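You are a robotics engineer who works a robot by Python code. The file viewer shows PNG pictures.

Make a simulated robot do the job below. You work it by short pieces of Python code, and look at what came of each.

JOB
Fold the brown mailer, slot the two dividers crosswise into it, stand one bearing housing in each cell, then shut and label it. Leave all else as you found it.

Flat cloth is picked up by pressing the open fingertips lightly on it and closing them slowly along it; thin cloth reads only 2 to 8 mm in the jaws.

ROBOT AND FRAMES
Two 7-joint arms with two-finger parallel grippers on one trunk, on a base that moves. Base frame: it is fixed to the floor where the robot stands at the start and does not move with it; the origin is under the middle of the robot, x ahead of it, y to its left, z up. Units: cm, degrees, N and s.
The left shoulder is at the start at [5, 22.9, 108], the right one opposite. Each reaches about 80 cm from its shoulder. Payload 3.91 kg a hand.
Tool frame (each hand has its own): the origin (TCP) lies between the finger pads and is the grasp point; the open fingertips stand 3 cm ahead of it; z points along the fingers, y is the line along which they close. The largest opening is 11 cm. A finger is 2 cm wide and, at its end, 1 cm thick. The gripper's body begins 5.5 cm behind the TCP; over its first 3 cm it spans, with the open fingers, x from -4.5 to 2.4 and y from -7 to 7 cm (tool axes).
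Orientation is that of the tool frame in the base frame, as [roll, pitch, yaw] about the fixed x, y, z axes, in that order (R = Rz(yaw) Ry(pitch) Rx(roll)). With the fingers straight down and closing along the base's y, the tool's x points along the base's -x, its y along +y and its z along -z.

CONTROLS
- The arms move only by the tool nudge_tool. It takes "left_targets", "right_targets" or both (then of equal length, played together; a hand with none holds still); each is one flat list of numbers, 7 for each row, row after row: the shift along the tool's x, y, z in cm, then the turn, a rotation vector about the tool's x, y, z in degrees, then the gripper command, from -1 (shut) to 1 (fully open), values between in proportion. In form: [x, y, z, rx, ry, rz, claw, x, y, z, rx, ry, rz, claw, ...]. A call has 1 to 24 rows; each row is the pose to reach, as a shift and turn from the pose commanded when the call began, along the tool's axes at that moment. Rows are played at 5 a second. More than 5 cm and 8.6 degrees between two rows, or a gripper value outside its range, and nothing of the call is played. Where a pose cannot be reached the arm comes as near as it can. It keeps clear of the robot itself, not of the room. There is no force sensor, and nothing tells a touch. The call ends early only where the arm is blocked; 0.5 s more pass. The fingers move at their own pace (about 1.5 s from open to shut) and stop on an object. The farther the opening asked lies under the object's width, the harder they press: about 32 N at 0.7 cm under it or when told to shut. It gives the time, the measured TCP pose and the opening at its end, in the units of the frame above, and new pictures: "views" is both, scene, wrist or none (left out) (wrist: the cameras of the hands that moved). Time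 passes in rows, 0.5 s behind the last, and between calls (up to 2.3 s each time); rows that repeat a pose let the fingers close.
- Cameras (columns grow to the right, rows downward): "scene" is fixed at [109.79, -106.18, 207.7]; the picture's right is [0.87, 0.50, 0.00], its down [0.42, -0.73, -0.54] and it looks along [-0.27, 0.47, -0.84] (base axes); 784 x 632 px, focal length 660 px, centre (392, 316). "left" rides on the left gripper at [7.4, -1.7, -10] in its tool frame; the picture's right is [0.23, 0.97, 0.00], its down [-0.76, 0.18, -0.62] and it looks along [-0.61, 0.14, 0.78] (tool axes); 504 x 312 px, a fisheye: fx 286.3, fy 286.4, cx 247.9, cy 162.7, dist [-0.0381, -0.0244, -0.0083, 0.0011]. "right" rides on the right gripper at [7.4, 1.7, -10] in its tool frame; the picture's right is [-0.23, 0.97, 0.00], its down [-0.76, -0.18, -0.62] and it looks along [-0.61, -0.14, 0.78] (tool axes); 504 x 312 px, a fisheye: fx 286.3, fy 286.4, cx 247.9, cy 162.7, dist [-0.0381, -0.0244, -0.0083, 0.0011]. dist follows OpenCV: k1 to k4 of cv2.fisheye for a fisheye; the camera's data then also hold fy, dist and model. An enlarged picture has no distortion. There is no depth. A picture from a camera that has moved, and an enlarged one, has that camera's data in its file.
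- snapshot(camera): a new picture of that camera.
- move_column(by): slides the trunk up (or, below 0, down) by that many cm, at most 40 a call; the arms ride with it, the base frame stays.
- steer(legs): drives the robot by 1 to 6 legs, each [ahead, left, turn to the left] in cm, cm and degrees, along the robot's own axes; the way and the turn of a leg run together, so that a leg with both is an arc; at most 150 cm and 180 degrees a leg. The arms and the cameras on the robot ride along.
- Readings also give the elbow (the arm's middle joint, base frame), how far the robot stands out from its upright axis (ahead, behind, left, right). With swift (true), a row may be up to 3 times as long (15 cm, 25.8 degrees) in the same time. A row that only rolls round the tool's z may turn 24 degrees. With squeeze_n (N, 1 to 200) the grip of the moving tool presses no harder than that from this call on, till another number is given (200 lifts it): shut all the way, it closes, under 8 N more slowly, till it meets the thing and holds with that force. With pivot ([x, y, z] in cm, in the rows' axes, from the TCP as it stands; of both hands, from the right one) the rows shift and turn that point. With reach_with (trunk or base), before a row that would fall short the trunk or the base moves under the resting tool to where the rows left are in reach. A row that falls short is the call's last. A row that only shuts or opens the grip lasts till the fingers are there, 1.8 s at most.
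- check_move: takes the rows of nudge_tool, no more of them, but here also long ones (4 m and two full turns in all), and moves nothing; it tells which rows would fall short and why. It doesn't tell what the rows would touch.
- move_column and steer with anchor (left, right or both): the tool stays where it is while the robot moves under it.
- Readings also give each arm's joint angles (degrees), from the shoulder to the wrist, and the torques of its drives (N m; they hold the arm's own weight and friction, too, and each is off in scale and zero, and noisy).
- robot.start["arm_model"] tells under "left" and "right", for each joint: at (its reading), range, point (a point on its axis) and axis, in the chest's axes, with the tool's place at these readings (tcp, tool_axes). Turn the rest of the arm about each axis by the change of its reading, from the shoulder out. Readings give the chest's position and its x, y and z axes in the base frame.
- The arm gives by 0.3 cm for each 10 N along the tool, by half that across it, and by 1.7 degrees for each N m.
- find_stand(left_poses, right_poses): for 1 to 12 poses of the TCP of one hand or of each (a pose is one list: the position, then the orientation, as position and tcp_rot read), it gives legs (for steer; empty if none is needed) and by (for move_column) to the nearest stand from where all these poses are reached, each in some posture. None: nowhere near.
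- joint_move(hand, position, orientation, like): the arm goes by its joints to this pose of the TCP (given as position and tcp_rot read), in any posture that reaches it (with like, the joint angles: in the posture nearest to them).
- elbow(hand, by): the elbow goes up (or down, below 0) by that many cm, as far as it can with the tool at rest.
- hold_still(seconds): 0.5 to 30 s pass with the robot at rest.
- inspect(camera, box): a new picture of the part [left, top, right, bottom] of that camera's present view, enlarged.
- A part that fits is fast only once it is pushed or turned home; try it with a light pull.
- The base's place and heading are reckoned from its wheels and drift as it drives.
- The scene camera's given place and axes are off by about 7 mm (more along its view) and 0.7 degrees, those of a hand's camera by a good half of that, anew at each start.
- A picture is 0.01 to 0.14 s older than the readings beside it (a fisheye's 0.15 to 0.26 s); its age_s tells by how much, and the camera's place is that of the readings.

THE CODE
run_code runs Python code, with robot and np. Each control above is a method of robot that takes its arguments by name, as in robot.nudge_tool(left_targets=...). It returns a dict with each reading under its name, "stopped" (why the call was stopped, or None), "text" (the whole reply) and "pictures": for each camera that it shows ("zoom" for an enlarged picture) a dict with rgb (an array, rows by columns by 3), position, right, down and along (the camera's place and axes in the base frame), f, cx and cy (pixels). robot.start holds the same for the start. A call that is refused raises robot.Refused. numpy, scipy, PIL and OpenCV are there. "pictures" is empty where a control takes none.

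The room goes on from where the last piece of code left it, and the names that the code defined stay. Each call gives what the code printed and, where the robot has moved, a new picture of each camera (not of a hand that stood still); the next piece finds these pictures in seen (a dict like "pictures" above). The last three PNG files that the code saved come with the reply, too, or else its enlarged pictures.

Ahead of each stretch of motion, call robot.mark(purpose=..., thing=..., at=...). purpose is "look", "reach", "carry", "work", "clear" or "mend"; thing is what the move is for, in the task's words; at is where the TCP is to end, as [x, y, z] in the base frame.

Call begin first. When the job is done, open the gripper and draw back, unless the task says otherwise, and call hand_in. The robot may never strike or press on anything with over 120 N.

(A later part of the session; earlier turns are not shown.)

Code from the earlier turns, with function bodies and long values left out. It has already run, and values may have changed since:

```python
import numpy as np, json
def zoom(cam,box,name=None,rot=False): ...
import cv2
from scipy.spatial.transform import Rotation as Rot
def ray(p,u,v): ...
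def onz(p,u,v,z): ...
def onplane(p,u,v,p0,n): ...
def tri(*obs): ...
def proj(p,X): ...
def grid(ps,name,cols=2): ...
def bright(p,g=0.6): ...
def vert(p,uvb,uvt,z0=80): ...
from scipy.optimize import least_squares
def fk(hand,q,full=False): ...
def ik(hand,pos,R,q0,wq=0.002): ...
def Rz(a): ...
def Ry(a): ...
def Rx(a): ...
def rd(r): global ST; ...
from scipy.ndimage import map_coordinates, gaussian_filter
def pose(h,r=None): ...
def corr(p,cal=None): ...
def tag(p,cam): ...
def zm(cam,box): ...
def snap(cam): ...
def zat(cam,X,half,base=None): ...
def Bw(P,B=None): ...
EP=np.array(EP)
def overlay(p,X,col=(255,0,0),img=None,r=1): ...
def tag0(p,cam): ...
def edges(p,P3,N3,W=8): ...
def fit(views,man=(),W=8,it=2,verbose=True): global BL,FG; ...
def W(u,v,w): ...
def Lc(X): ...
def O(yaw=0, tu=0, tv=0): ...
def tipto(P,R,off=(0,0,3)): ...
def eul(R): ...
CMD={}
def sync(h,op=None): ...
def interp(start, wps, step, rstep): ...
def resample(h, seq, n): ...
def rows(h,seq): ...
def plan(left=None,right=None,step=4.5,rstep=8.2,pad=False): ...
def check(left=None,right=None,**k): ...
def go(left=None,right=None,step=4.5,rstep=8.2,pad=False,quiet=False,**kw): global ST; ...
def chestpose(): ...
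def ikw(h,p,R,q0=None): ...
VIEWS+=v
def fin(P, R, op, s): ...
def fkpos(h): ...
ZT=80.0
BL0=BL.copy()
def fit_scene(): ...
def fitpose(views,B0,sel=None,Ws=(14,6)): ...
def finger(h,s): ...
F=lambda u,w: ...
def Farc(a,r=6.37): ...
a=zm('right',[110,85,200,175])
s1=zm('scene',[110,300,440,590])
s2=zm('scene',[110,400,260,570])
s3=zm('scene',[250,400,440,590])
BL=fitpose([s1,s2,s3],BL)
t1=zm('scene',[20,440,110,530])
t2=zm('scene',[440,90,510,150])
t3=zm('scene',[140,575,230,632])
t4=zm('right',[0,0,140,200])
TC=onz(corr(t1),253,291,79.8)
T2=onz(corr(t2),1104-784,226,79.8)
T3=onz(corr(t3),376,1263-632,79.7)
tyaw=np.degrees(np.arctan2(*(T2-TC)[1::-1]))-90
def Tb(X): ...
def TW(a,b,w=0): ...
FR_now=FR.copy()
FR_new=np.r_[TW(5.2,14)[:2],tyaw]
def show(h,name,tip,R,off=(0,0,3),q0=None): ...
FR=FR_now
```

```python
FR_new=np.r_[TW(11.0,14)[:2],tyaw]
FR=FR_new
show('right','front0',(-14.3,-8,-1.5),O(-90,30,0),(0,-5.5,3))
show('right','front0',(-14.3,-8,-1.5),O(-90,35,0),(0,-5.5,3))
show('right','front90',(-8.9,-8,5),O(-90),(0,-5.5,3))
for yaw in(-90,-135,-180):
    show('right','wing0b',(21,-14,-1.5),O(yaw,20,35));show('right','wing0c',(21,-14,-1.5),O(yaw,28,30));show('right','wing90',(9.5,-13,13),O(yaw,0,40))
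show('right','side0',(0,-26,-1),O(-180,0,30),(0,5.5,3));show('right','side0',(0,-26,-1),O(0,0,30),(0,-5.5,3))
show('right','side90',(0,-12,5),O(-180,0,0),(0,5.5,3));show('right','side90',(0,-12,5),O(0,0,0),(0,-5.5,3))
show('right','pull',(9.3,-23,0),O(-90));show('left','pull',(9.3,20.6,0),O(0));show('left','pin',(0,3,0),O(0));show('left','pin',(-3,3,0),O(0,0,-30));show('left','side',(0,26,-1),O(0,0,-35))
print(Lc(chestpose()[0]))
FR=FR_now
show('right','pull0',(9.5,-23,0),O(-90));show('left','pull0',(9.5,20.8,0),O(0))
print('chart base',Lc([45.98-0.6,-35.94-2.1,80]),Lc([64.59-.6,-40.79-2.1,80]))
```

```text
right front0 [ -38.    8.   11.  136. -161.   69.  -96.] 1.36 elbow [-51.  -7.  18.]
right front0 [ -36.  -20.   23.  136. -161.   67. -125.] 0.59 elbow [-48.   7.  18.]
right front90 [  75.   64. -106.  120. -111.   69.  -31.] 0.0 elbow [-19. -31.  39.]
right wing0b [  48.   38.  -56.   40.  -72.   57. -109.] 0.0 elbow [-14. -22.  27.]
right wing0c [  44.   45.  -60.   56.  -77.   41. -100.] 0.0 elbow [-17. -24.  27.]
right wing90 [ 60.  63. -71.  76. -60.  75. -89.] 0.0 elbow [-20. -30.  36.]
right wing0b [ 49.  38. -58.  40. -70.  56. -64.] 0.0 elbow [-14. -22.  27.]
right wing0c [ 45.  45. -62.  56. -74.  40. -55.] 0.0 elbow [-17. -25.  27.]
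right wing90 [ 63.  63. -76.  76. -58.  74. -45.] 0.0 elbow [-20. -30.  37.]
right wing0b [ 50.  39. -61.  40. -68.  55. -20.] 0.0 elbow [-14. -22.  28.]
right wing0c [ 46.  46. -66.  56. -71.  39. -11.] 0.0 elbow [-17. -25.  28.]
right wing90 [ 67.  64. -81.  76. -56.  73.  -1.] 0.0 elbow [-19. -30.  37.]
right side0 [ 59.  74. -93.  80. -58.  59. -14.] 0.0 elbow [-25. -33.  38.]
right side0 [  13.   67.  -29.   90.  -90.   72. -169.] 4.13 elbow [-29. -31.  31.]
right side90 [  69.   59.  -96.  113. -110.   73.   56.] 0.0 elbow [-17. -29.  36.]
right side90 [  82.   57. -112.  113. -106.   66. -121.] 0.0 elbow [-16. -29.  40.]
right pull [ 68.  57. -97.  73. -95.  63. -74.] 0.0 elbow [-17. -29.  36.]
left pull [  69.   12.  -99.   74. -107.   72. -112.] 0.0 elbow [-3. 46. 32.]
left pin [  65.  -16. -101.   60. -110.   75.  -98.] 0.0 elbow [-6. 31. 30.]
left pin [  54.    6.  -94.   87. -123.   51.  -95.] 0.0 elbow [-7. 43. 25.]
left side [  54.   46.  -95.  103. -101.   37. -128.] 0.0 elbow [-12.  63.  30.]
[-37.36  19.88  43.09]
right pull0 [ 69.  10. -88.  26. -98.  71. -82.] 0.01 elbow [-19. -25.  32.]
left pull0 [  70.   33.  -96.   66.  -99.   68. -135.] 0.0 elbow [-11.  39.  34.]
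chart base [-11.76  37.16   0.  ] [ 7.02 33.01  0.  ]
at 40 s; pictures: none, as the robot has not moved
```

```python
def ckraw(**S):
    r=robot.check_move(**{h+'_targets':rows(h,s) for h,s in S.items()});print(r['text'])
FR=FR_now
pre=[(W(-10,-10,8),O(-90),2),(tipto(W(9.5,-23,3),O(-90)),O(-90),0),(tipto(W(9.5,-23,0),O(-90)),O(-90),0)]
FR=FR_new
pre+=[(tipto(W(9.5,-23,0),O(-90)),O(-90),0),(tipto(W(9.5,-23,3),O(-90)),O(-90),0)]
def frontarc(a,b0,v=-8,d=2.0,op=11,tv=0):
    b=b0*max(0,1-a/90);R=O(-90,b,tv)
    C=W(-8.58-7*np.cos(np.radians(a)),v,7*np.sin(np.radians(a)))
    return (tipto(C,R,(0,-op/2,3-d)),R,op)
for b0,tv in((20,0),(25,0),(30,0),(30,-10),(35,-10)):
    s=frontarc(0,b0,tv=tv)
    print(b0,tv,ikw('right',s[0],s[1],[80,70,-125,130,-140,50,-10]))
    ckraw(right=pre+[(s[0]+[-2,0,5],s[1],11),(s[0]+[-2,0,0],s[1],11)]+[frontarc(a,b0,tv=tv) for a in(0,30,60,90)])
FR=FR_now
```

```text
20 0 (array([  18.97,   72.94,  -71.78,  133.24, -161.  ,   61.7 ,  -16.22]), np.float64(0.07999449377408989), array([-29.83, -32.36,  33.01]))
every row is in reach
25 0 (array([ -32.98,   44.  ,   -8.03,  134.42, -161.  ,   67.84,  -56.06]), np.float64(1.0395592954987942), array([-44.3 , -24.17,  23.17]))
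right hand would fall short: row 6, 7, 8 (row 6: joint 4, 5 at its end (1 is at the shoulder); short by 1.5 cm and 1.0 degrees; another posture of the arm reaches the last pose; with reach_with the robot looks for a place from which the rows are in reach)
30 0 (array([ -38.28,    3.99,   12.64,  135.45, -161.  ,   68.44,  -99.68]), np.float64(1.3447254138299267), array([-50.74,  -5.23,  17.65]))
right hand would fall short: row 6, 7, 8, 9 (row 6: joint 4, 5 at its end (1 is at the shoulder); short by 1.8 cm and 2.0 degrees; another posture of the arm reaches the last pose; with reach_with the robot looks for a place from which the rows are in reach)
30 -10 (array([  83.17,   48.59, -144.  ,  135.37, -161.  ,   76.31,   20.48]), np.float64(3.347742453558799), array([-12.73, -26.27,  38.97]))
right hand would fall short: row 6, 7, 8, 9 (row 6: joint 5 at its end (1 is at the shoulder); short by 4.6 cm and 5.0 degrees; another posture of the arm reaches the last pose; with reach_with the robot looks for a place from which the rows are in reach)
35 -10 (array([  82.42,   44.31, -144.  ,  136.12, -161.  ,   82.2 ,   24.96]), np.float64(4.777623317195076), array([-11.14, -24.66,  38.48]))
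right hand would fall short: row 6, 7, 8, 9 (row 6: joint 5 at its end (1 is at the shoulder); short by 6.7 cm and 9.0 degrees; another posture of the arm reaches the last pose; with reach_with the robot looks for a place from which the rows are in reach)
at 40 s; pictures: scene
```

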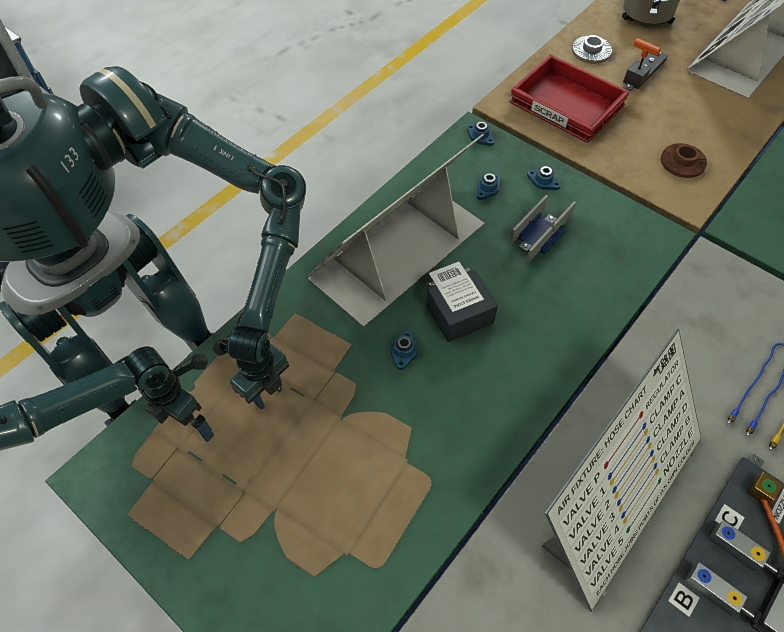

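```python
FR_new=np.r_[TW(11.8,14)[:2],tyaw]
FR=FR_now
def T(u,v,w,R,op,n=1): return (tipto(W(u,v,w),R),R,op,n)
robot.mark(purpose='reach',thing='side flaps of the brown mailer',at=list(W(9.7,21,3)))
go(left=[T(1,8,1.8,O(-4),3.5,2),T(9.0,20,2.0,O(-4),0,6),T(9.7,21.05,1.2,O(-4),0),T(9.7,21.05,0.0,O(-4),0,2)],
   right=[T(-7,-9,3,O(-92,3),9,2),T(9.0,-22,2.0,O(-94),0,6),T(9.7,-22.5,1.2,O(-94),0),T(9.7,-22.5,0.0,O(-94),0,2)])
a=zm('left',[180,20,320,160]);b=zm('right',[180,20,320,160])
grid([overlay(p,Bw(EP),img=bright(p)) for p in(a,b)],'z1.png',2)
```

```text
left t 42.8 tip [ 9.69 21.07 -0.08] err [-0.01  0.03 -0.08] rot err [-0.21 -0.09 -0.13] w 0.0 q [  70.   34.  -96.   66.  -99.   68. -140.] tq [18.27, 1.22, 2.7, 1.4, -0.01, 0.11, 0.09]
right t 42.8 tip [ 10.   -22.47   0.05] err [0.29 0.02 0.05] rot err [ 0.19 -0.21 -0.03] w 0.02 q [ 70.   7. -93.  22. -92.  70. -80.] tq [16.41, -0.68, 3.04, -0.16, 0.02, -0.27, -0.05]
at 43 s; pictures: scene, right, left, z1.png
```

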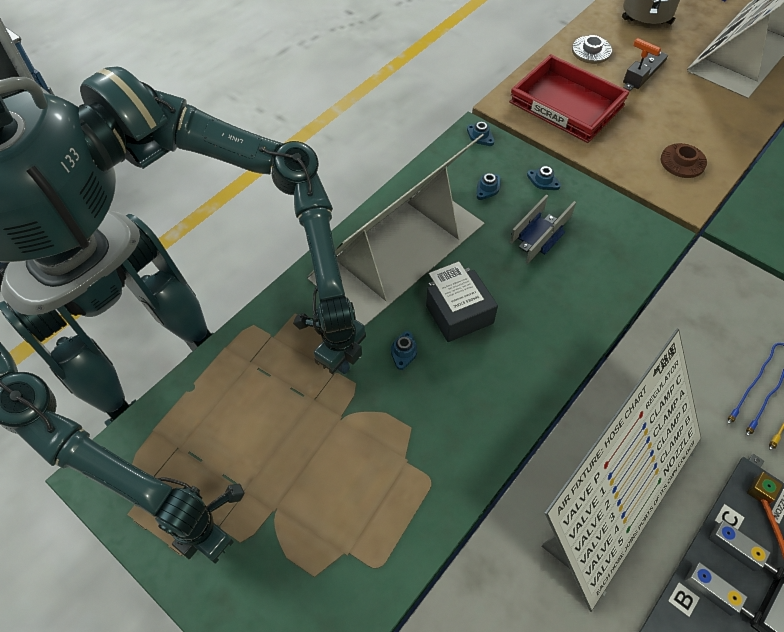

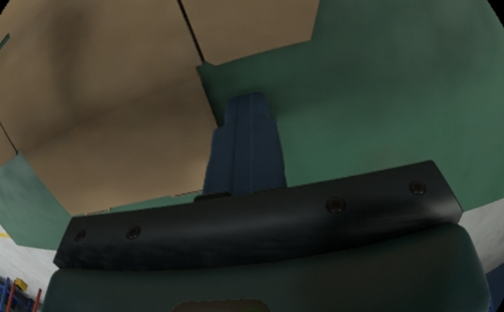

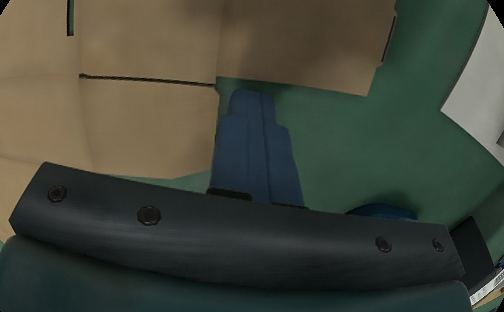

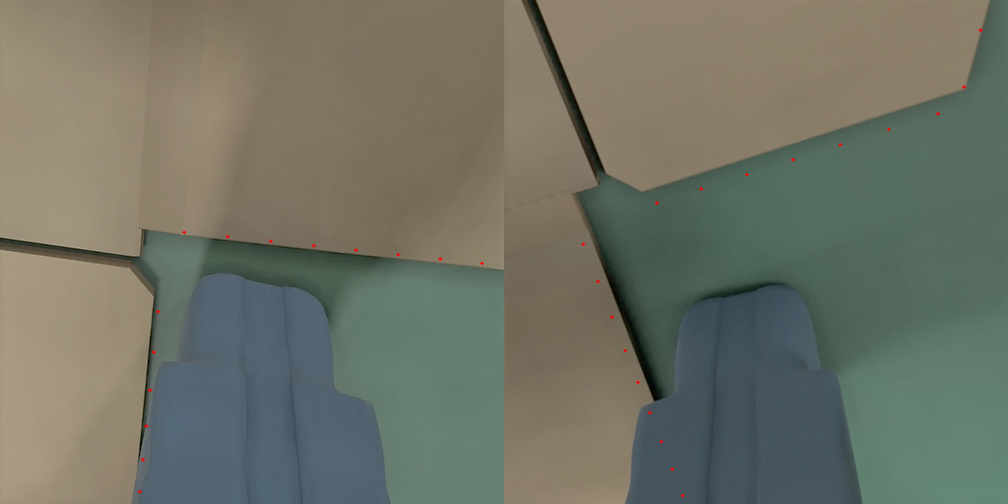

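```python
L=[];Rw=[]
ss=np.linspace(0,1,13);ss=0.5*ss+0.5*(0.5-0.5*np.cos(np.pi*ss))
for s in ss:
    FR=FR_now+(FR_new-FR_now)*s
    L.append(T(9.1,20.5,0.0,O(-4+4*s),0));Rw.append(T(9.0,-22.5,-0.05,O(-94+4*s),0))
robot.mark(purpose='carry',thing='brown mailer blank, over the table corner',at=list(L[-1][0]))
go(left=L,right=Rw)
s1=zm('scene',[0,340,330,632]);s2=zm('scene',[130,420,330,632])
BL=fitpose([s1,s2],np.r_[FR_new[:2],80.3,FR_new[2],BL[4]],Ws=(20,6));print(Tb(BL[:3]))
grid([overlay(s1,Bw(EP))],'z1.png',1)
```

```text
left t 46.4 tip [ 8.96 20.7  -0.01] err [-0.14  0.19 -0.01] rot err [0.1  0.   0.33] w 0.0 q [  70.   12. -100.   73. -106.   71. -112.] tq [18.1, -0.72, 2.97, 1.9, 0.02, 0.18, 0.11]
right t 46.4 tip [  9.27 -22.43  -0.08] err [ 0.26  0.08 -0.03] rot err [-0.2  -0.2  -0.07] w 0.02 q [ 68.  55. -96.  72. -96.  63. -73.] tq [12.67, 3.85, 6.65, 0.09, 0.03, -0.11, -0.09]
pose [ 42.32 -93.37  80.3   -9.6    0.99] n 263 med 0.31
[11.75 14.15  0.5 ]
at 46 s; pictures: scene, right, left, z1.png
```

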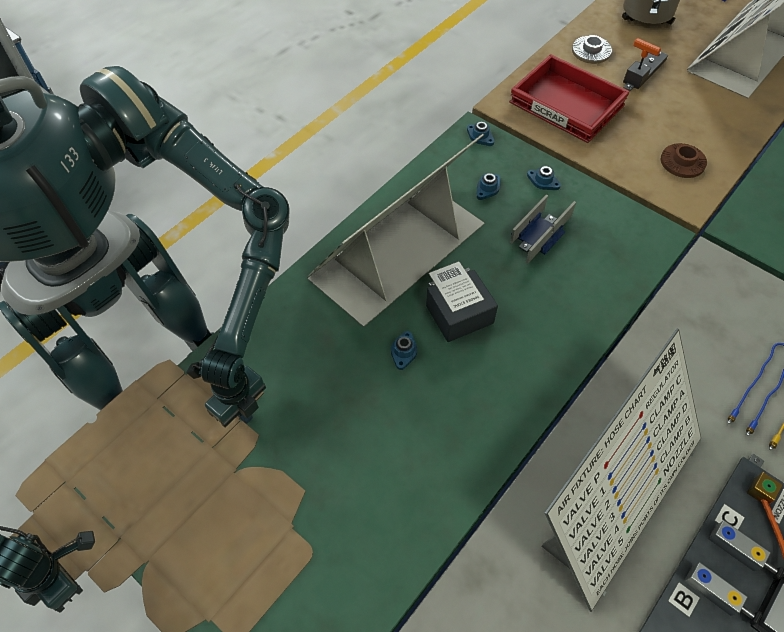

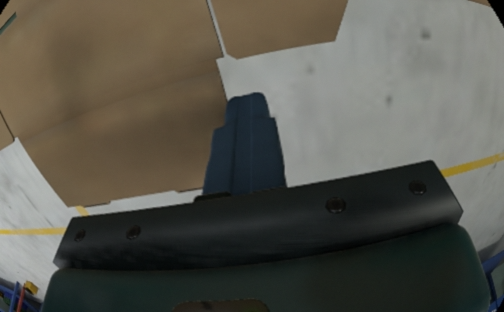

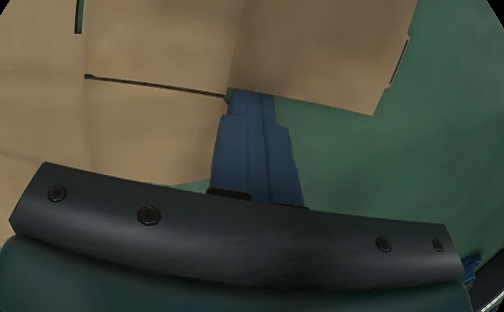

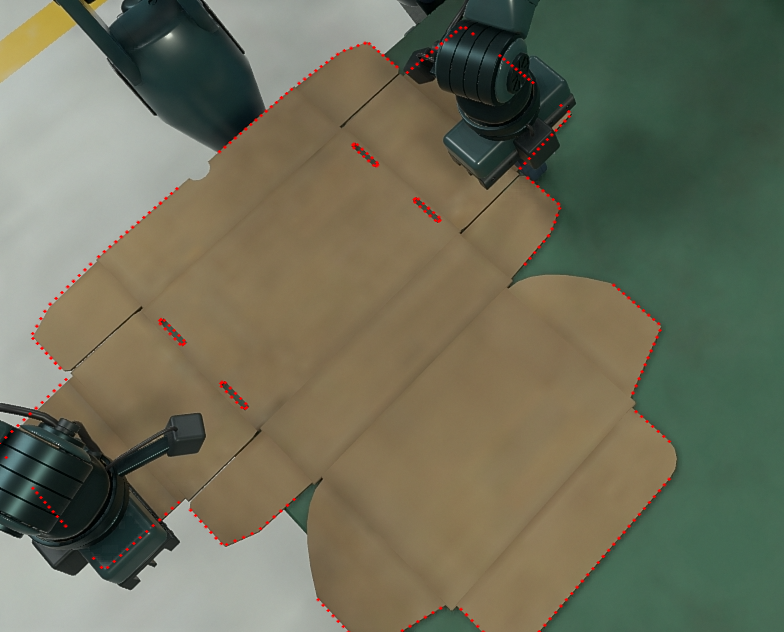

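```python
FR=BL[[0,1,3]].copy()
def frontarc(a,b0=20,v=-9.3,d=2.3,dr=0):
    op=11-5*np.clip((a-30)/60,0,1)
    if a<=90:
        R=O(-90,b0*(1-a/90),0);C=W(-8.58-(7+dr)*np.cos(np.radians(a))-0.25*np.sin(np.radians(a)),v,7*np.sin(np.radians(a)))
        return (tipto(C,R,(0,-op/2,3-d)),R,op)
    R=O(-90);w=4.7-0.9*(a-90)/45
    return (tipto(W(-8.58-0.25/np.cos(np.radians(a-90))+(w-0.15)*np.tan(np.radians(a-90)),v,w),R,(0,-op/2,3)),R,op)
s=frontarc(0,dr=0.9)
Lw=[T(9.5,21,1.5,O(0),0),T(7,17,3,O(0),2,2),T(1,7.2,2.0,O(0),6,4),T(1,7.2,0.4,O(0),6,2),T(1,7.2,-0.5,O(0),6,2)]
Rw=[T(9.5,-22.5,1.5,O(-90),0),T(6,-20,4,O(-90),2,2),(s[0]+[0,0,4],s[1],11,7),(s[0],s[1],11,2)]
S,n=plan(Lw,Rw)
ckraw(left=[S['left'][i] for i in(2,5,8,n-1)]+[S['left'][-1]]*6,right=[S['right'][i] for i in(2,5,8,n-1)]+[frontarc(a) for a in(0,20,45,70,90,120)])
```

```text
every row is in reach
at 46 s; pictures: scene
```

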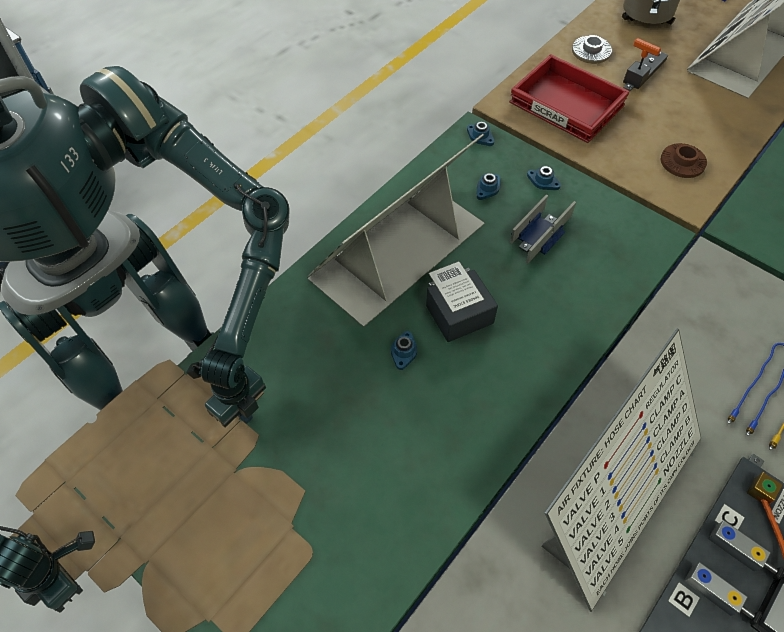

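```python
s=frontarc(0,dr=0.7)
Rw=[T(9.5,-22.5,1.5,O(-90),0),T(6,-20,4,O(-90),2,2),(s[0]-4.5*s[1][:,2],s[1],11,7),(s[0],s[1],11,2)]
robot.mark(purpose='reach',thing='base and front wall of the brown mailer',at=list(s[0]))
go(left=Lw,right=Rw)
print(finger('right',-1))
a=zm('right',[110,85,200,175])
robot.mark(purpose='work',thing='fold up the front wall',at=list(frontarc(120)[0]))
go(right=[frontarc(0,dr=0.0)]+[frontarc(a,dr=-0.15) for a in(4,10,18,27,36,45)])
print(finger('right',-1))
b=zm('right',[60,20,260,200]);s1=zm('scene',[0,340,230,560])
grid([overlay(a,Bw(EP),img=bright(a)),bright(b),s1],'z1.png',2)
```

```text
left t 50.0 tip [0.98 7.33 0.28] err [-0.02  0.13  0.78] rot err [ 0.1 -0.1 -0. ] w 5.91 q [  67.   -7. -102.   68. -109.   74.  -97.] tq [9.88, -1.75, -0.06, 0.76, -0.36, -0.96, 0.08]
right t 50.0 tip [-9.94 -9.16 -0.42] err [ 0.38  0.14 -0.14] rot err [-0.1 -0.2 -0.1] w 10.99 q [  52.   74. -108.  131. -162.   56.   -7.] tq [4.86, 5.12, 4.38, 2.71, -0.37, -0.27, -0.09]
[-15.1   -9.16  -2.31]
right t 51.7 tip [-8.42 -9.19  3.09] err [-0.01  0.11 -0.44] rot err [-0.2   0.1   0.29] w 9.81 q [  62.   73. -103.  131. -134.   63.  -23.] tq [8.92, 2.13, 7.92, 1.8, -0.67, -0.92, -0.01]
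[-13.25  -9.22   2.25]
at 52 s; pictures: scene, right, left, z1.png
```

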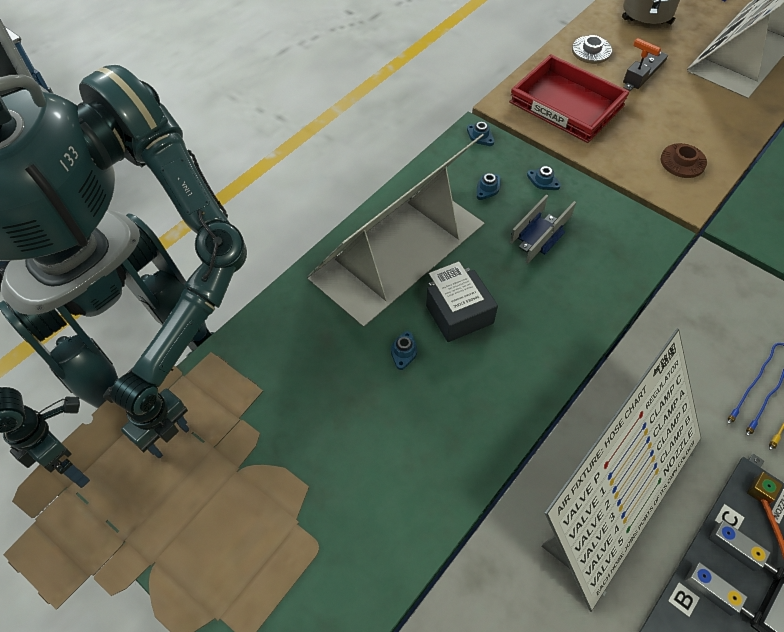

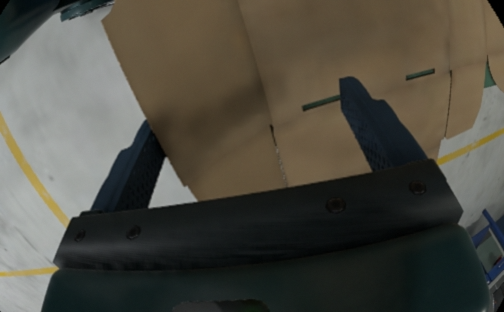

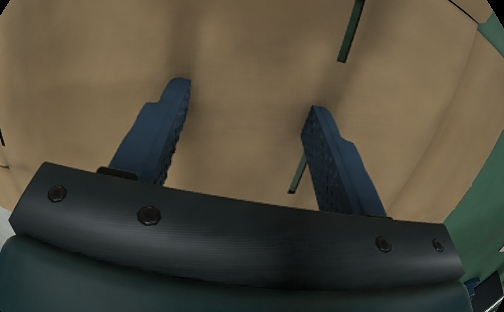

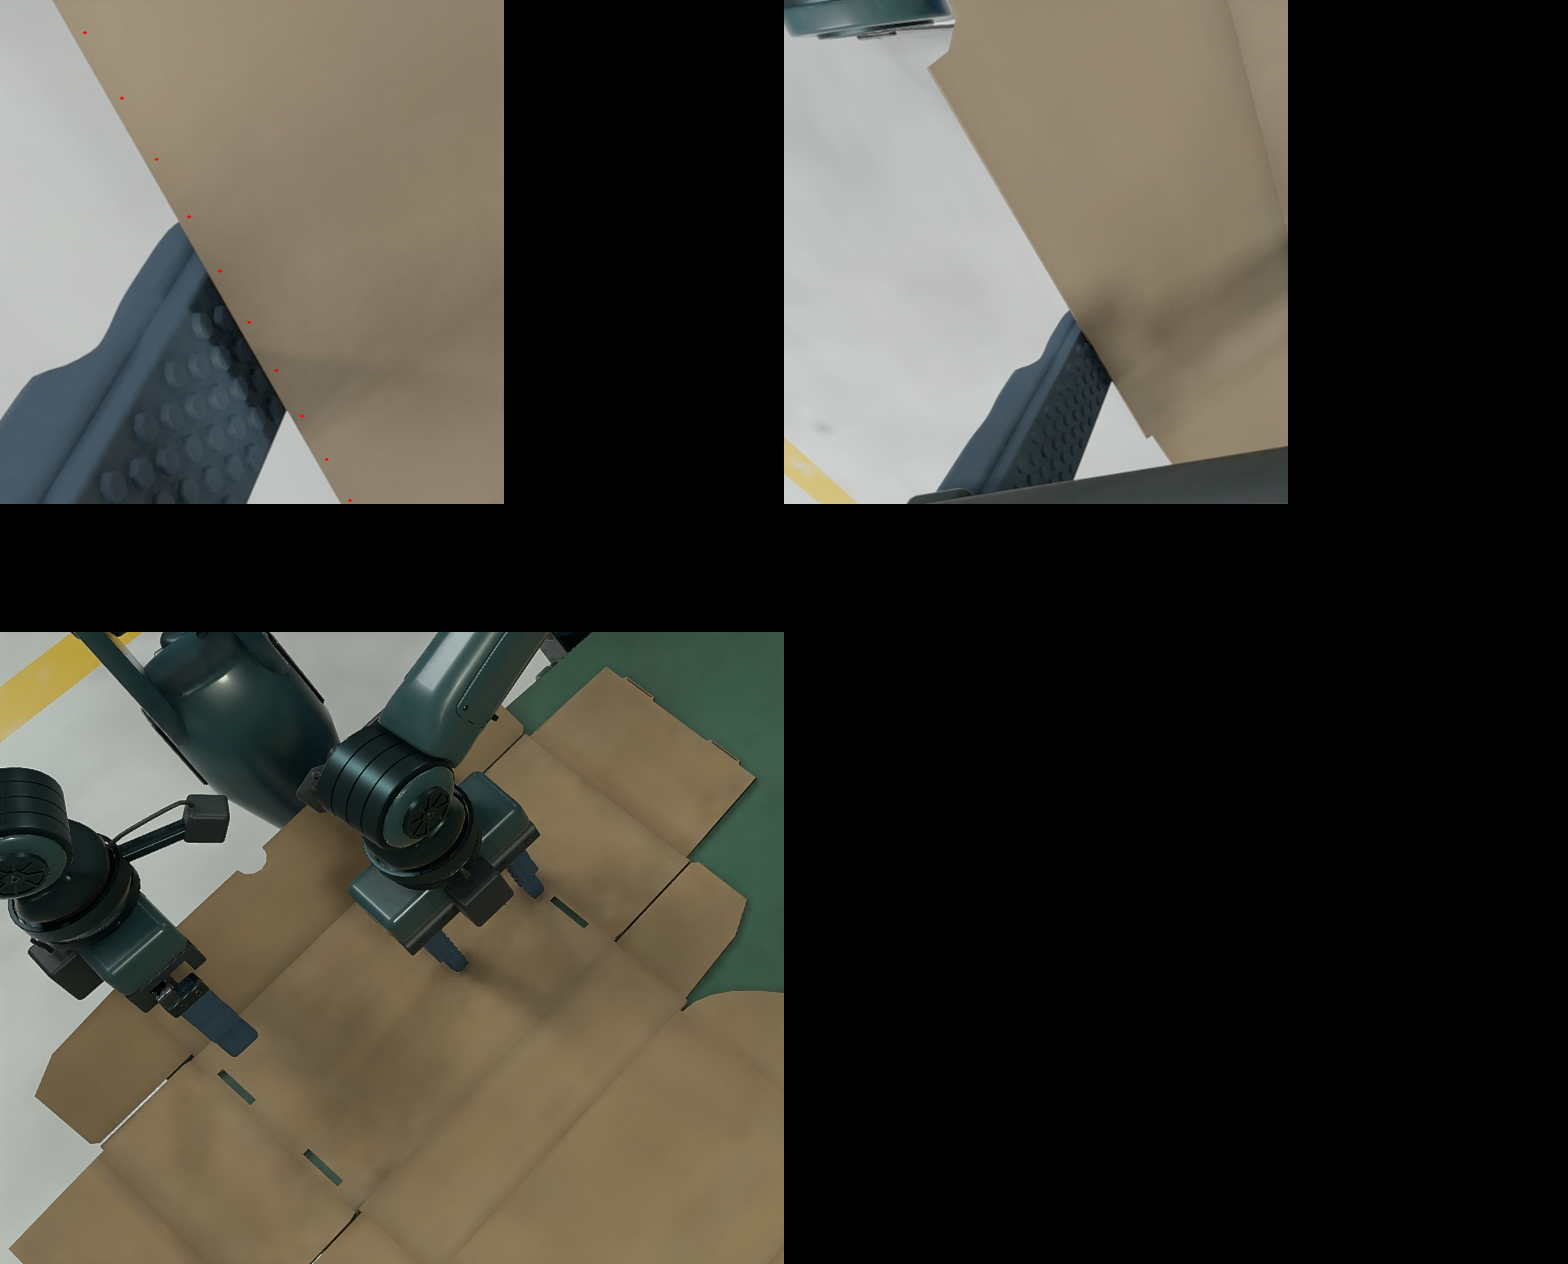

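```python
def rectify(p,B,u0,u1,v0,v1,res=40,w=None):
    us=np.arange(u1,u0,-1/res);vs=np.arange(v1,v0,-1/res);U,V=np.meshgrid(us,vs,indexing='ij')
    Bq=np.array(B,float).copy();Bq[4]=1
    if w is not None: Bq[2]=ZT+w
    uv=proj(corr(p),Bw(np.c_[U.ravel(),V.ravel()],Bq)).astype(np.float32).reshape(U.shape+(2,))
    im=cv2.remap(p['rgb'],uv[...,0],uv[...,1],cv2.INTER_LINEAR)
    return im
def ticks(im,u0,u1,v0,v1,res=40,st=1):
    im=im.copy()
    for v in np.arange(np.ceil(v0),v1,st): x=int((v1-v)*res);cv2.line(im,(x,0),(x,10),(255,255,255),1);cv2.putText(im,'%g'%v,(x-8,22),0,0.35,(255,255,255),1)
    for u in np.arange(np.ceil(u0),u1,st): y=int((u1-u)*res);cv2.line(im,(0,y),(10,y),(255,255,255),1);cv2.putText(im,'%g'%u,(12,y+4),0,0.35,(255,255,255),1)
    return im
def hp(im,k=5):
    g=im.astype(float);return np.clip(g+k*(gaussian_filter(g,(1.5,1.5,0))-gaussian_filter(g,(9,9,0))),0,255).astype(np.uint8)
bx=(2,18,8,28)
i1=ticks(hp(rectify(VIEWS[2],BL0,*bx)),*bx)
bx2=(-17,-1,-22,-8);i2=ticks(hp(rectify(VIEWS[10],BL0,*bx2)),*bx2)
grid([i1,i2],'z2.png',2)
s1=zm('scene',[0,340,330,632]);s2=zm('scene',[130,420,330,632])
B1=fitpose([s1,s2],BL+[1,0,0,3,0],sel=EP[:,0]>-8.5,Ws=(20,12,6));print(Tb(B1[:3]))
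grid([overlay(s1,Bw(EP,B1))],'z1.png',1)
```

```text
pose [ 42.96 -93.62  80.3   -7.23   0.99] n 294 med 0.32
[12.43 14.02  0.5 ]
at 52 s; pictures: z2.png, z1.png
```

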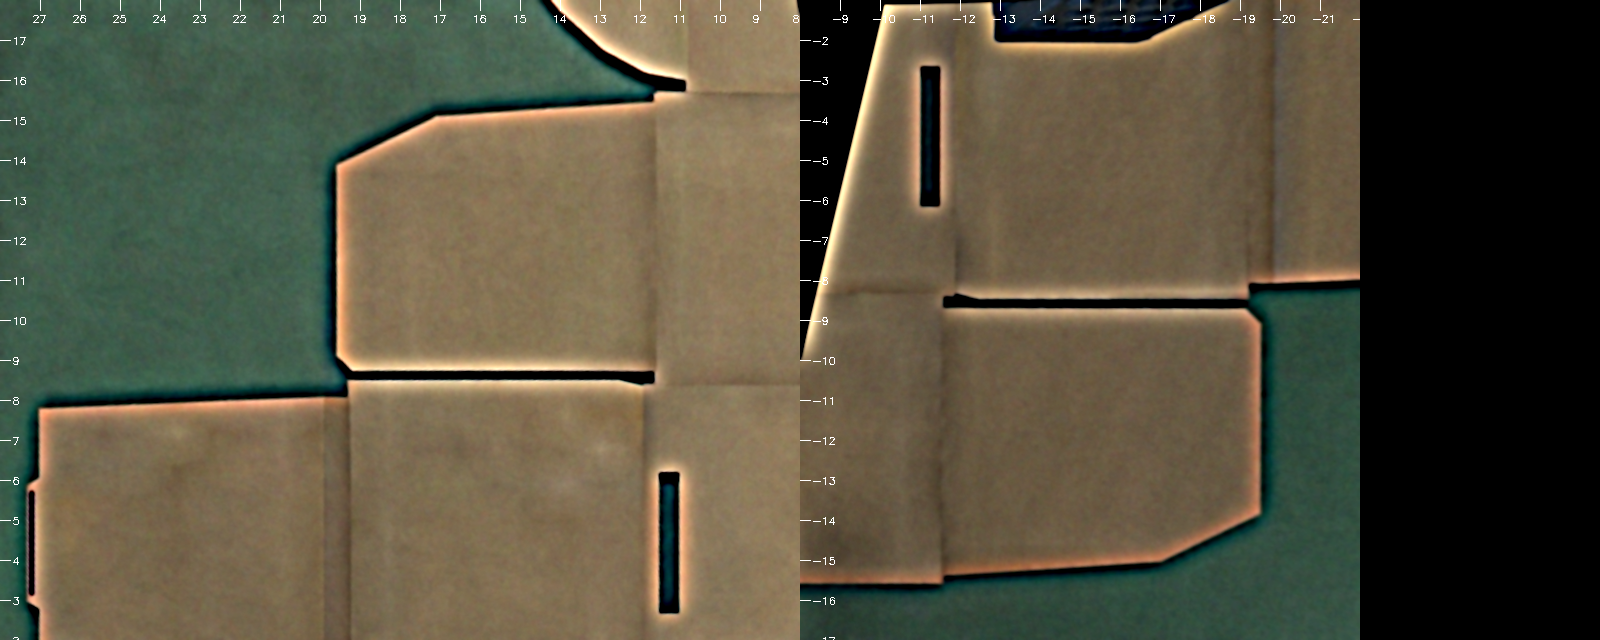

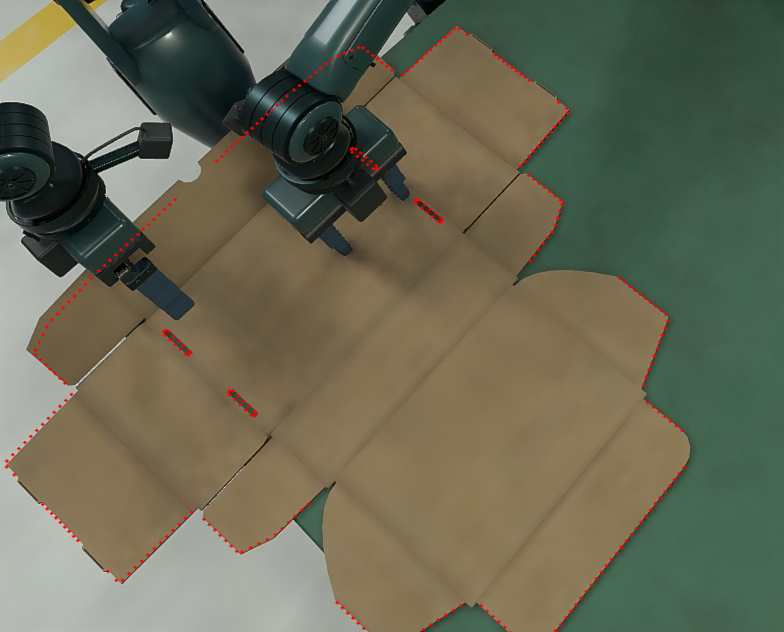

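```python
BL=B1.copy();FR=BL[[0,1,3]].copy()
print(finger('right',-1),finger('right',1),Lc(pose('left')[0]))
HF=-8.33;vR=-9.1
def fa(a,op,b,d):
    R=O(-90,b,0);C=W(HF-7.24*np.cos(np.radians(a))-0.15*np.sin(np.radians(a)),vR,0.15+7.24*np.sin(np.radians(a)))
    return (tipto(C,R,(0,-op/2,3-d)),R,op)
def fp(a,op,r=4.0):
    R=O(-90,90-a,0);C=W(HF-r*np.cos(np.radians(a)),vR,0.15+r*np.sin(np.radians(a)))
    return (tipto(C,R),R,op)
pl=CMD['left'][0].copy();pl[2]=83.3-1.2
Rw=[(None,None,9.8),fa(37,9,9,1.6),fa(44,8,8,1.6),fa(52,7,7,1.7),fa(60,5.8,5,2.0),fa(68,4.5,3,2.4),fa(75,3.2,2,2.8),fa(82,2,0,3.2),fp(90,0.6),fp(90,0.0),fp(90,0.0)]
robot.mark(purpose='work',thing='fold up the front wall',at=list(fp(120,0)[0]))
go(left=[(pl,None,6)],right=Rw,pad=True,squeeze_n=25)
s1=zm('scene',[0,340,330,632])
B2=fitpose([s1],BL,sel=EP[:,0]>-8.5,Ws=(12,6))
ckraw(right=[fp(a,0) for a in(100,110,120,130)])
grid([overlay(s1,Bw(EP,B2))],'z1.png',1)
```

```text
[-14.29  -8.5    2.25] [-4.63 -8.84  3.94] [0.7  7.29 3.32]
left t 55.2 tip [0.75 7.29 0.25] err [ 0.1  -0.03  1.15] rot err [-0.02 -0.5   0.5 ] w 5.93 q [  67.   -8. -102.   67. -109.   74.  -97.] tq [5.19, -1.07, -1.98, 1.28, 0.25, 0.15, -0.15]
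right t 55.2 tip [-7.94 -8.93  4.14] err [ 0.36  0.17 -0.01] rot err [ 0.1  -0.6   0.73] w 0.26 q [  67.   69. -100.  123. -116.   68.  -35.] tq [6.61, 4.78, 4.86, 1.27, 0.15, 0.51, 0.2]
pose [ 43.22 -93.73  80.3   -5.99   0.99] n 175 med 0.31
every row is in reach
at 55 s; pictures: scene, right, z1.png
```

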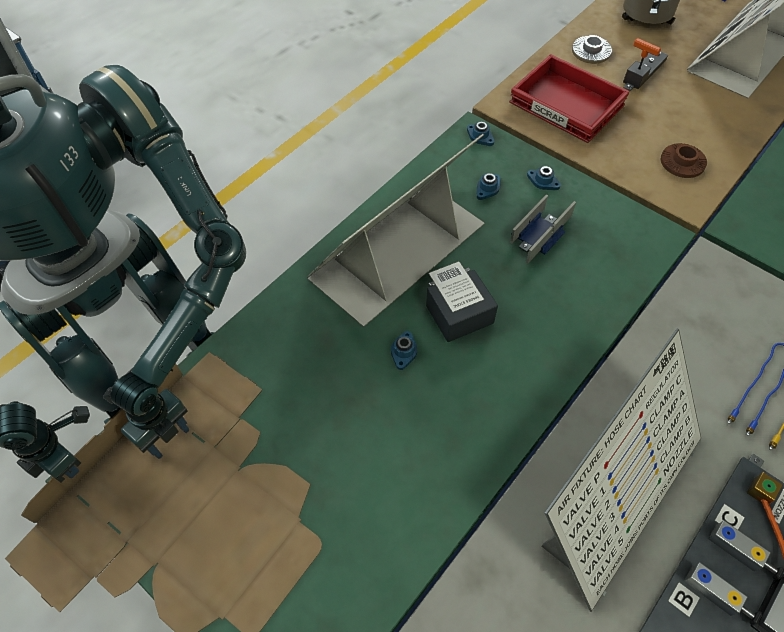

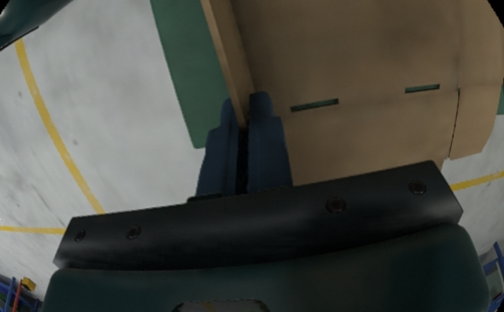

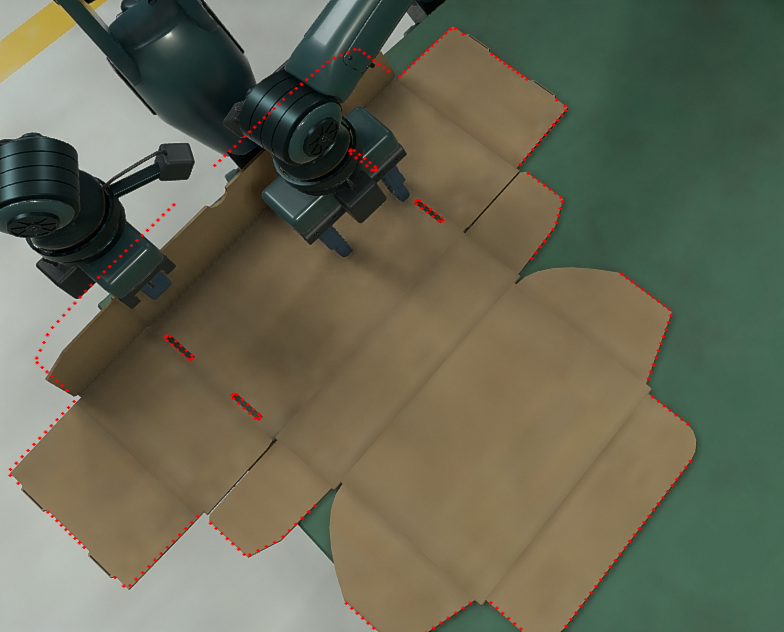

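```python
BL=B2.copy();FR=BL[[0,1,3]].copy()
x=Lc(pose('right')[0]);print(x);vR=x[1]-0.15
def fp(a,op,r=7.0):
    R=O(-90,90-a,0);C=W(HF-0.15-r*np.cos(np.radians(a)),vR,0.15+r*np.sin(np.radians(a)))
    return (C,R,op)
pl=CMD['left'][0].copy();pl[2]=83.3-0.85
go(left=[(pl,None,6)],right=[fp(a,0) for a in(92,98,104,110,116,122)],pad=True)
a=zm('right',[150,0,350,200])
go(right=[(None,None,7.0)])
b=zm('right',[120,0,320,200]);s1=zm('scene',[0,420,150,560])
grid([bright(a),bright(b),s1],'z1.png',2)
```

```text
[-8.43 -8.68  7.14]
left t 56.8 tip [0.75 7.36 0.28] err [ 0.21 -0.03  0.83] rot err [-0.02 -0.4   0.3 ] w 5.93 q [  67.   -8. -102.   68. -109.   74.  -97.] tq [7.47, -1.35, -0.83, 1.76, 0.4, 0.47, -0.1]
right t 56.8 tip [-6.18 -8.61  3.5 ] err [ 0.19  0.21 -0.05] rot err [ 0.2   0.1  -0.01] w 0.26 q [  71.   48. -102.   89.  -84.   90.  -55.] tq [12.09, 2.48, 6.29, -0.44, -0.32, 0.57, -0.06]
right t 58.8 tip [-6.12 -8.76  3.43] err [ 0.23  0.07 -0.11] rot err [ 0.1  -0.1   0.19] w 7.01 q [  71.   48. -102.   89.  -84.   90.  -55.] tq [11.41, 1.92, 6.57, 0.9, 0.23, -0.21, -0.04]
at 59 s; pictures: scene, right, z1.png
```

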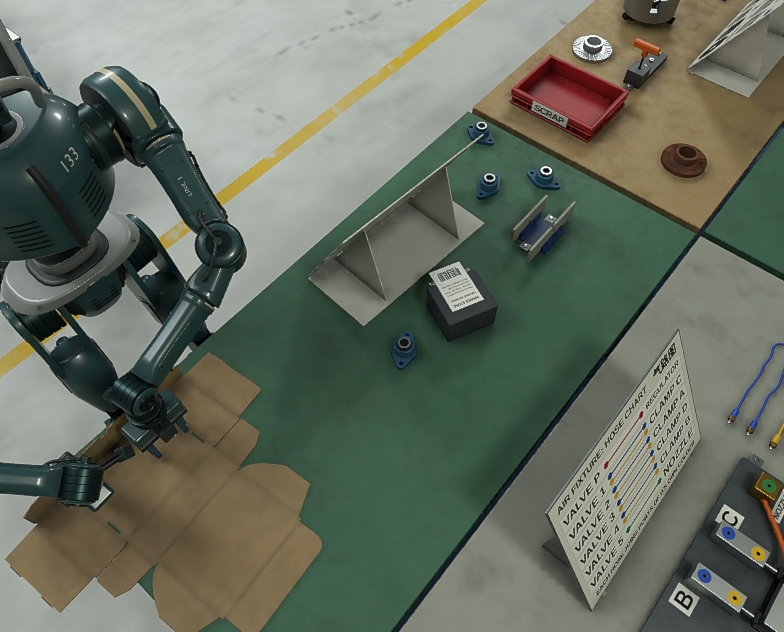

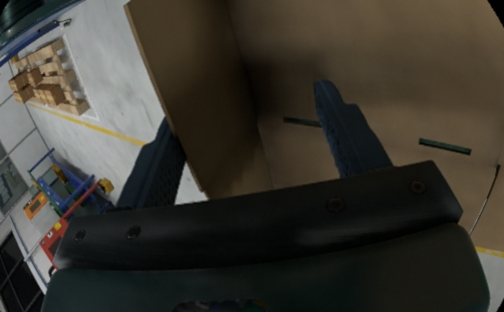

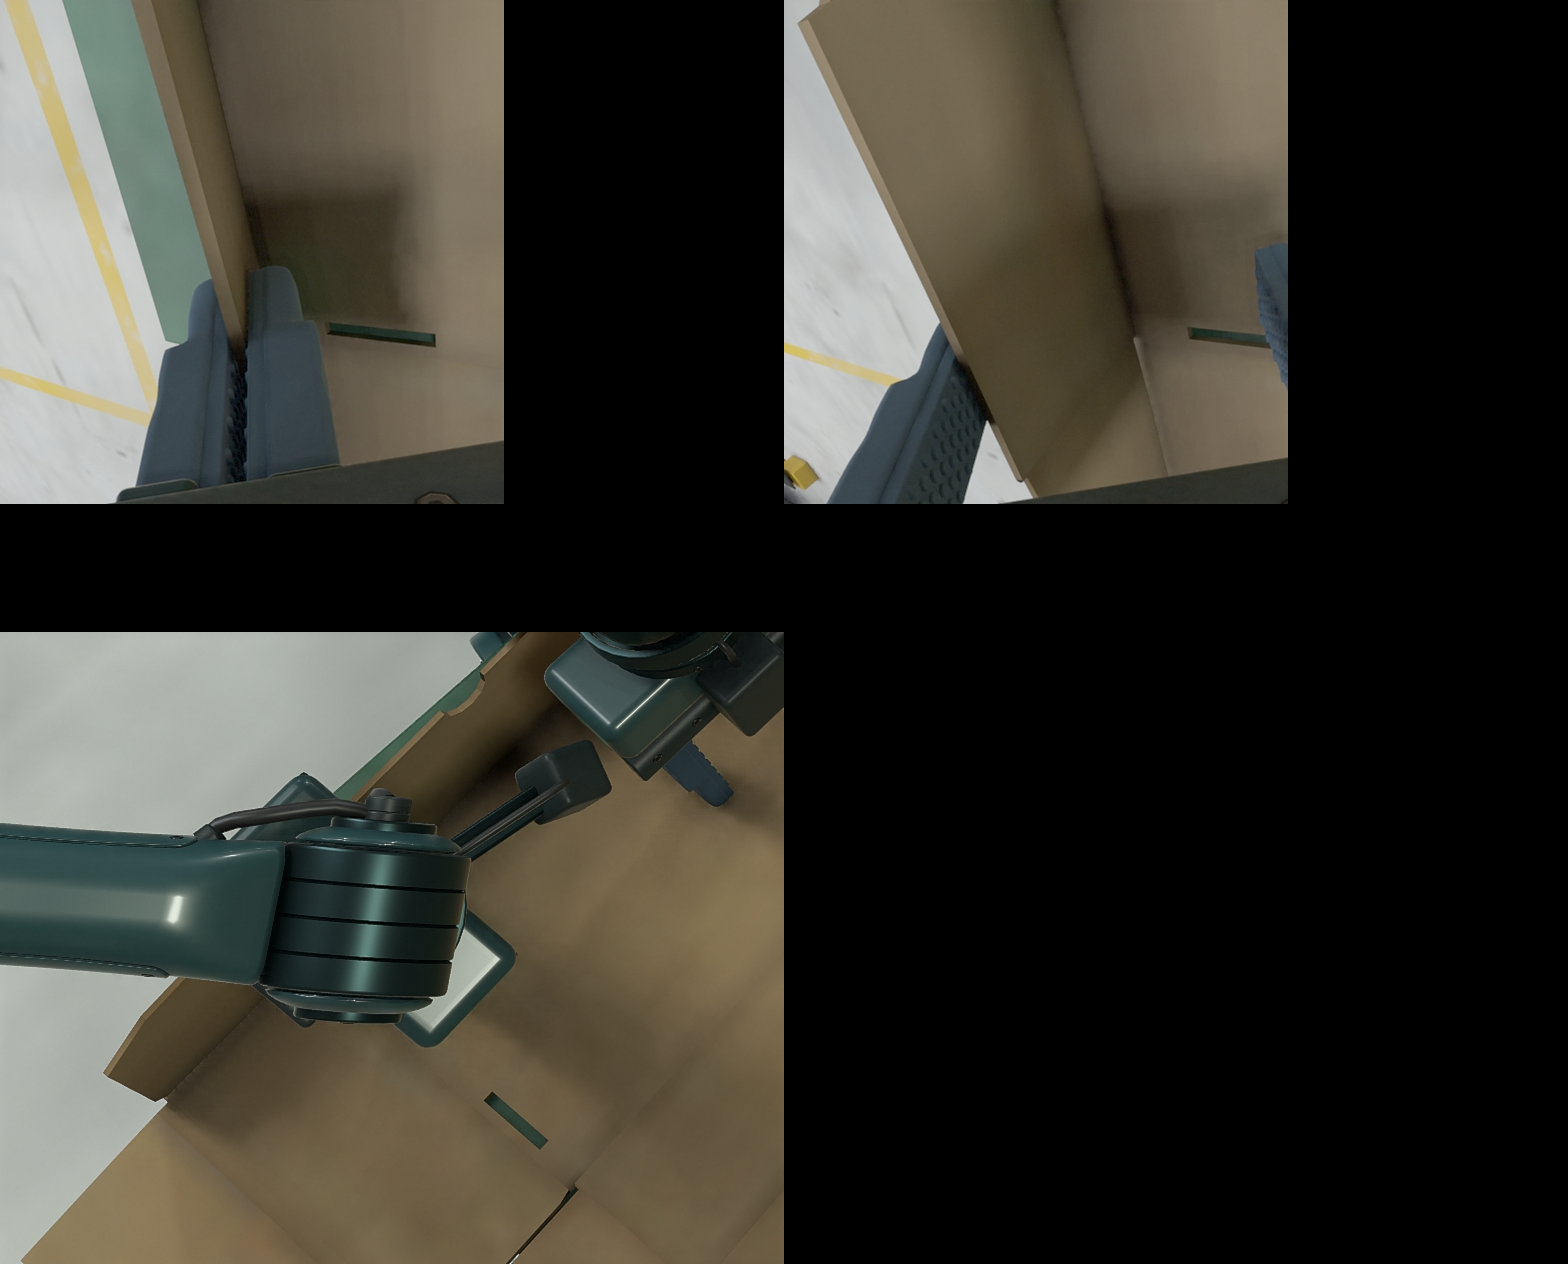

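```python
# jointed model; flat coordinates (u,v), mid-plane at w=0.15
def mirror(P): return [(u,-v) for u,v in P]
wingP=[(16.0,10.8),(16.15,11.8),(16.8,13.0),(17.9,14.3),(19.5,15.6),(21.2,16.5),(22.9,17.12),(29.2,17.12),(31.5,10.8)]
PAN={'base':(None,None,None,[(-8.33,-11.9),(8.33,-11.9),(8.33,11.9),(-8.33,11.9)]),
'F':('base',(-8.33,0),(0,1),[(-8.33,-11.58),(-15.57,-11.58),(-15.57,-1.3),(-14.6,-0.7),(-14.6,0.7),(-15.57,1.3),(-15.57,11.58),(-8.33,11.58)]),
'B':('base',(8.33,0),(0,-1),[(8.33,-11.58),(15.72,-11.58),(15.72,11.58),(8.33,11.58)]),
'lid':('B',(15.72,0),(0,-1),[(15.72,-10.8),(32.2,-10.8),(32.2,10.8),(15.72,10.8)]),
'tuck':('lid',(32.2,0),(0,-1),[(32.2,-10.2),(36.9,-10.2),(38.2,-9.6),(38.8,-8.2),(38.8,8.2),(38.2,9.6),(36.9,10.2),(32.2,10.2)])}
for s,n in((1,'L'),(-1,'R')):
    m=lambda P,su=1:[(su*u,s*v) for u,v in P]
    ear=[(8.72,11.58),(8.72,19.2),(9.05,19.55),(13.85,19.55),(15.05,17.05),(15.4,11.58)]
    PAN['eF'+n]=('F',(0,s*11.58),(s,0),m(ear,-1));PAN['eB'+n]=('B',(0,s*11.58),(s,0),m(ear))
    PAN['S'+n]=('base',(0,s*11.9),(s,0),m([(-8.5,11.9),(-8.5,19.25),(8.5,19.25),(8.5,11.9)]))
    PAN['T'+n]=('S'+n,(0,s*19.25),(s,0),m([(-8.1,19.25),(-8.1,19.88),(8.1,19.88),(8.1,19.25)]))
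    PAN['I'+n]=('T'+n,(0,s*19.88),(s,0),m([(-8.1,19.88),(-7.8,26.95),(-6.0,26.95),(-5.8,27.3),(-3.05,27.3),(-2.85,26.95),(2.85,26.95),(3.05,27.3),(5.8,27.3),(6.0,26.95),(7.8,26.95),(8.1,19.88)]))
    PAN['W'+n]=('lid',(0,s*10.8),(s,0),m(wingP))
    for k,su in(('a',-1),('b',1)): PAN['slot'+n+k]=('base',(0,0),(1,0),m([(2.72,10.98),(6.15,10.98),(6.15,11.42),(2.72,11.42)],su))
BX={k:0. for k in PAN};BX.update(x=FR[0],y=FR[1],yaw=FR[2],z=0.,rx=0.,ry=0.)
def ptf(name,S):
    par,p,a,_=PAN[name]
    if par is None: return Rz(S['yaw'])@Rx(S['rx'])@Ry(S['ry']),np.array([S['x'],S['y'],ZT+0.15+S['z']])
    R0,t0=ptf(par,S);R=Rot.from_rotvec(np.radians(S[name])*np.array([a[0],a[1],0.])).as_matrix();p=np.array([p[0],p[1],0.])
    return R0@R,R0@(p-R@p)+t0
def PP(name,u,v,n=0.,S=None):
    R,t=ptf(name,S or BX);return R@np.array([u,v,n])+t
def draw(p,S=None,g=0.7,names=None,n=0.15):
    im=bright(p,g).copy();q=corr(p)
    for k in names or PAN:
        R,t=ptf(k,S or BX);P=np.array(PAN[k][3]);P=np.vstack([np.linspace(a,b,max(2,int(np.linalg.norm(b-a)/0.5)),endpoint=False) for a,b in zip(P,np.roll(P,-1,0))])
        X=np.c_[P,np.full(len(P),n)]@R.T+t;X=X[(X-q['position'])@q['along']>0.5]
        if len(X):
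            for u,v in proj(q,X):
                if abs(u)<3000 and abs(v)<3000: cv2.circle(im,(int(u*8),int(v*8)),8,(255,0,0),-1,cv2.LINE_AA,3)
    return im
def fitpts(obs,keys,prior=None):
    def f(x):
        S=dict(BX);S.update(zip(keys,x));r=[]
        for p,name,P,uv in obs:
            X=PP(name,*P,S=S);q=corr(p);r.append((proj(q,X)[0]-uv)*np.linalg.norm(X-q['position'])/q['f']/0.1)
        r.append([(S[k]-BX[k])/(prior or {}).get(k,100) for k in keys]);return np.concatenate(r)
    s=least_squares(f,[BX[k] for k in keys]);BX.update(zip(keys,s.x));print({k:round(BX[k],2) for k in keys},'res cm',(s.fun[:2*len(obs)]*0.1).round(2))
go(right=[(None,None,11.0)])
b=zm('right',[100,0,320,200]);s1=zm('scene',[0,420,150,560])
BX['F']=85
grid([draw(b),draw(s1)],'z1.png',2)
```

```text
right t 59.7 tip [-6.38 -8.62  3.77] err [-0.01  0.2   0.22] rot err [0.2  0.2  0.09] w 10.93 q [  71.   48. -102.   89.  -84.   90.  -55.] tq [11.74, 0.84, 6.55, -0.97, -0.68, -1.05, -0.14]
at 60 s; pictures: scene, right, z1.png
```

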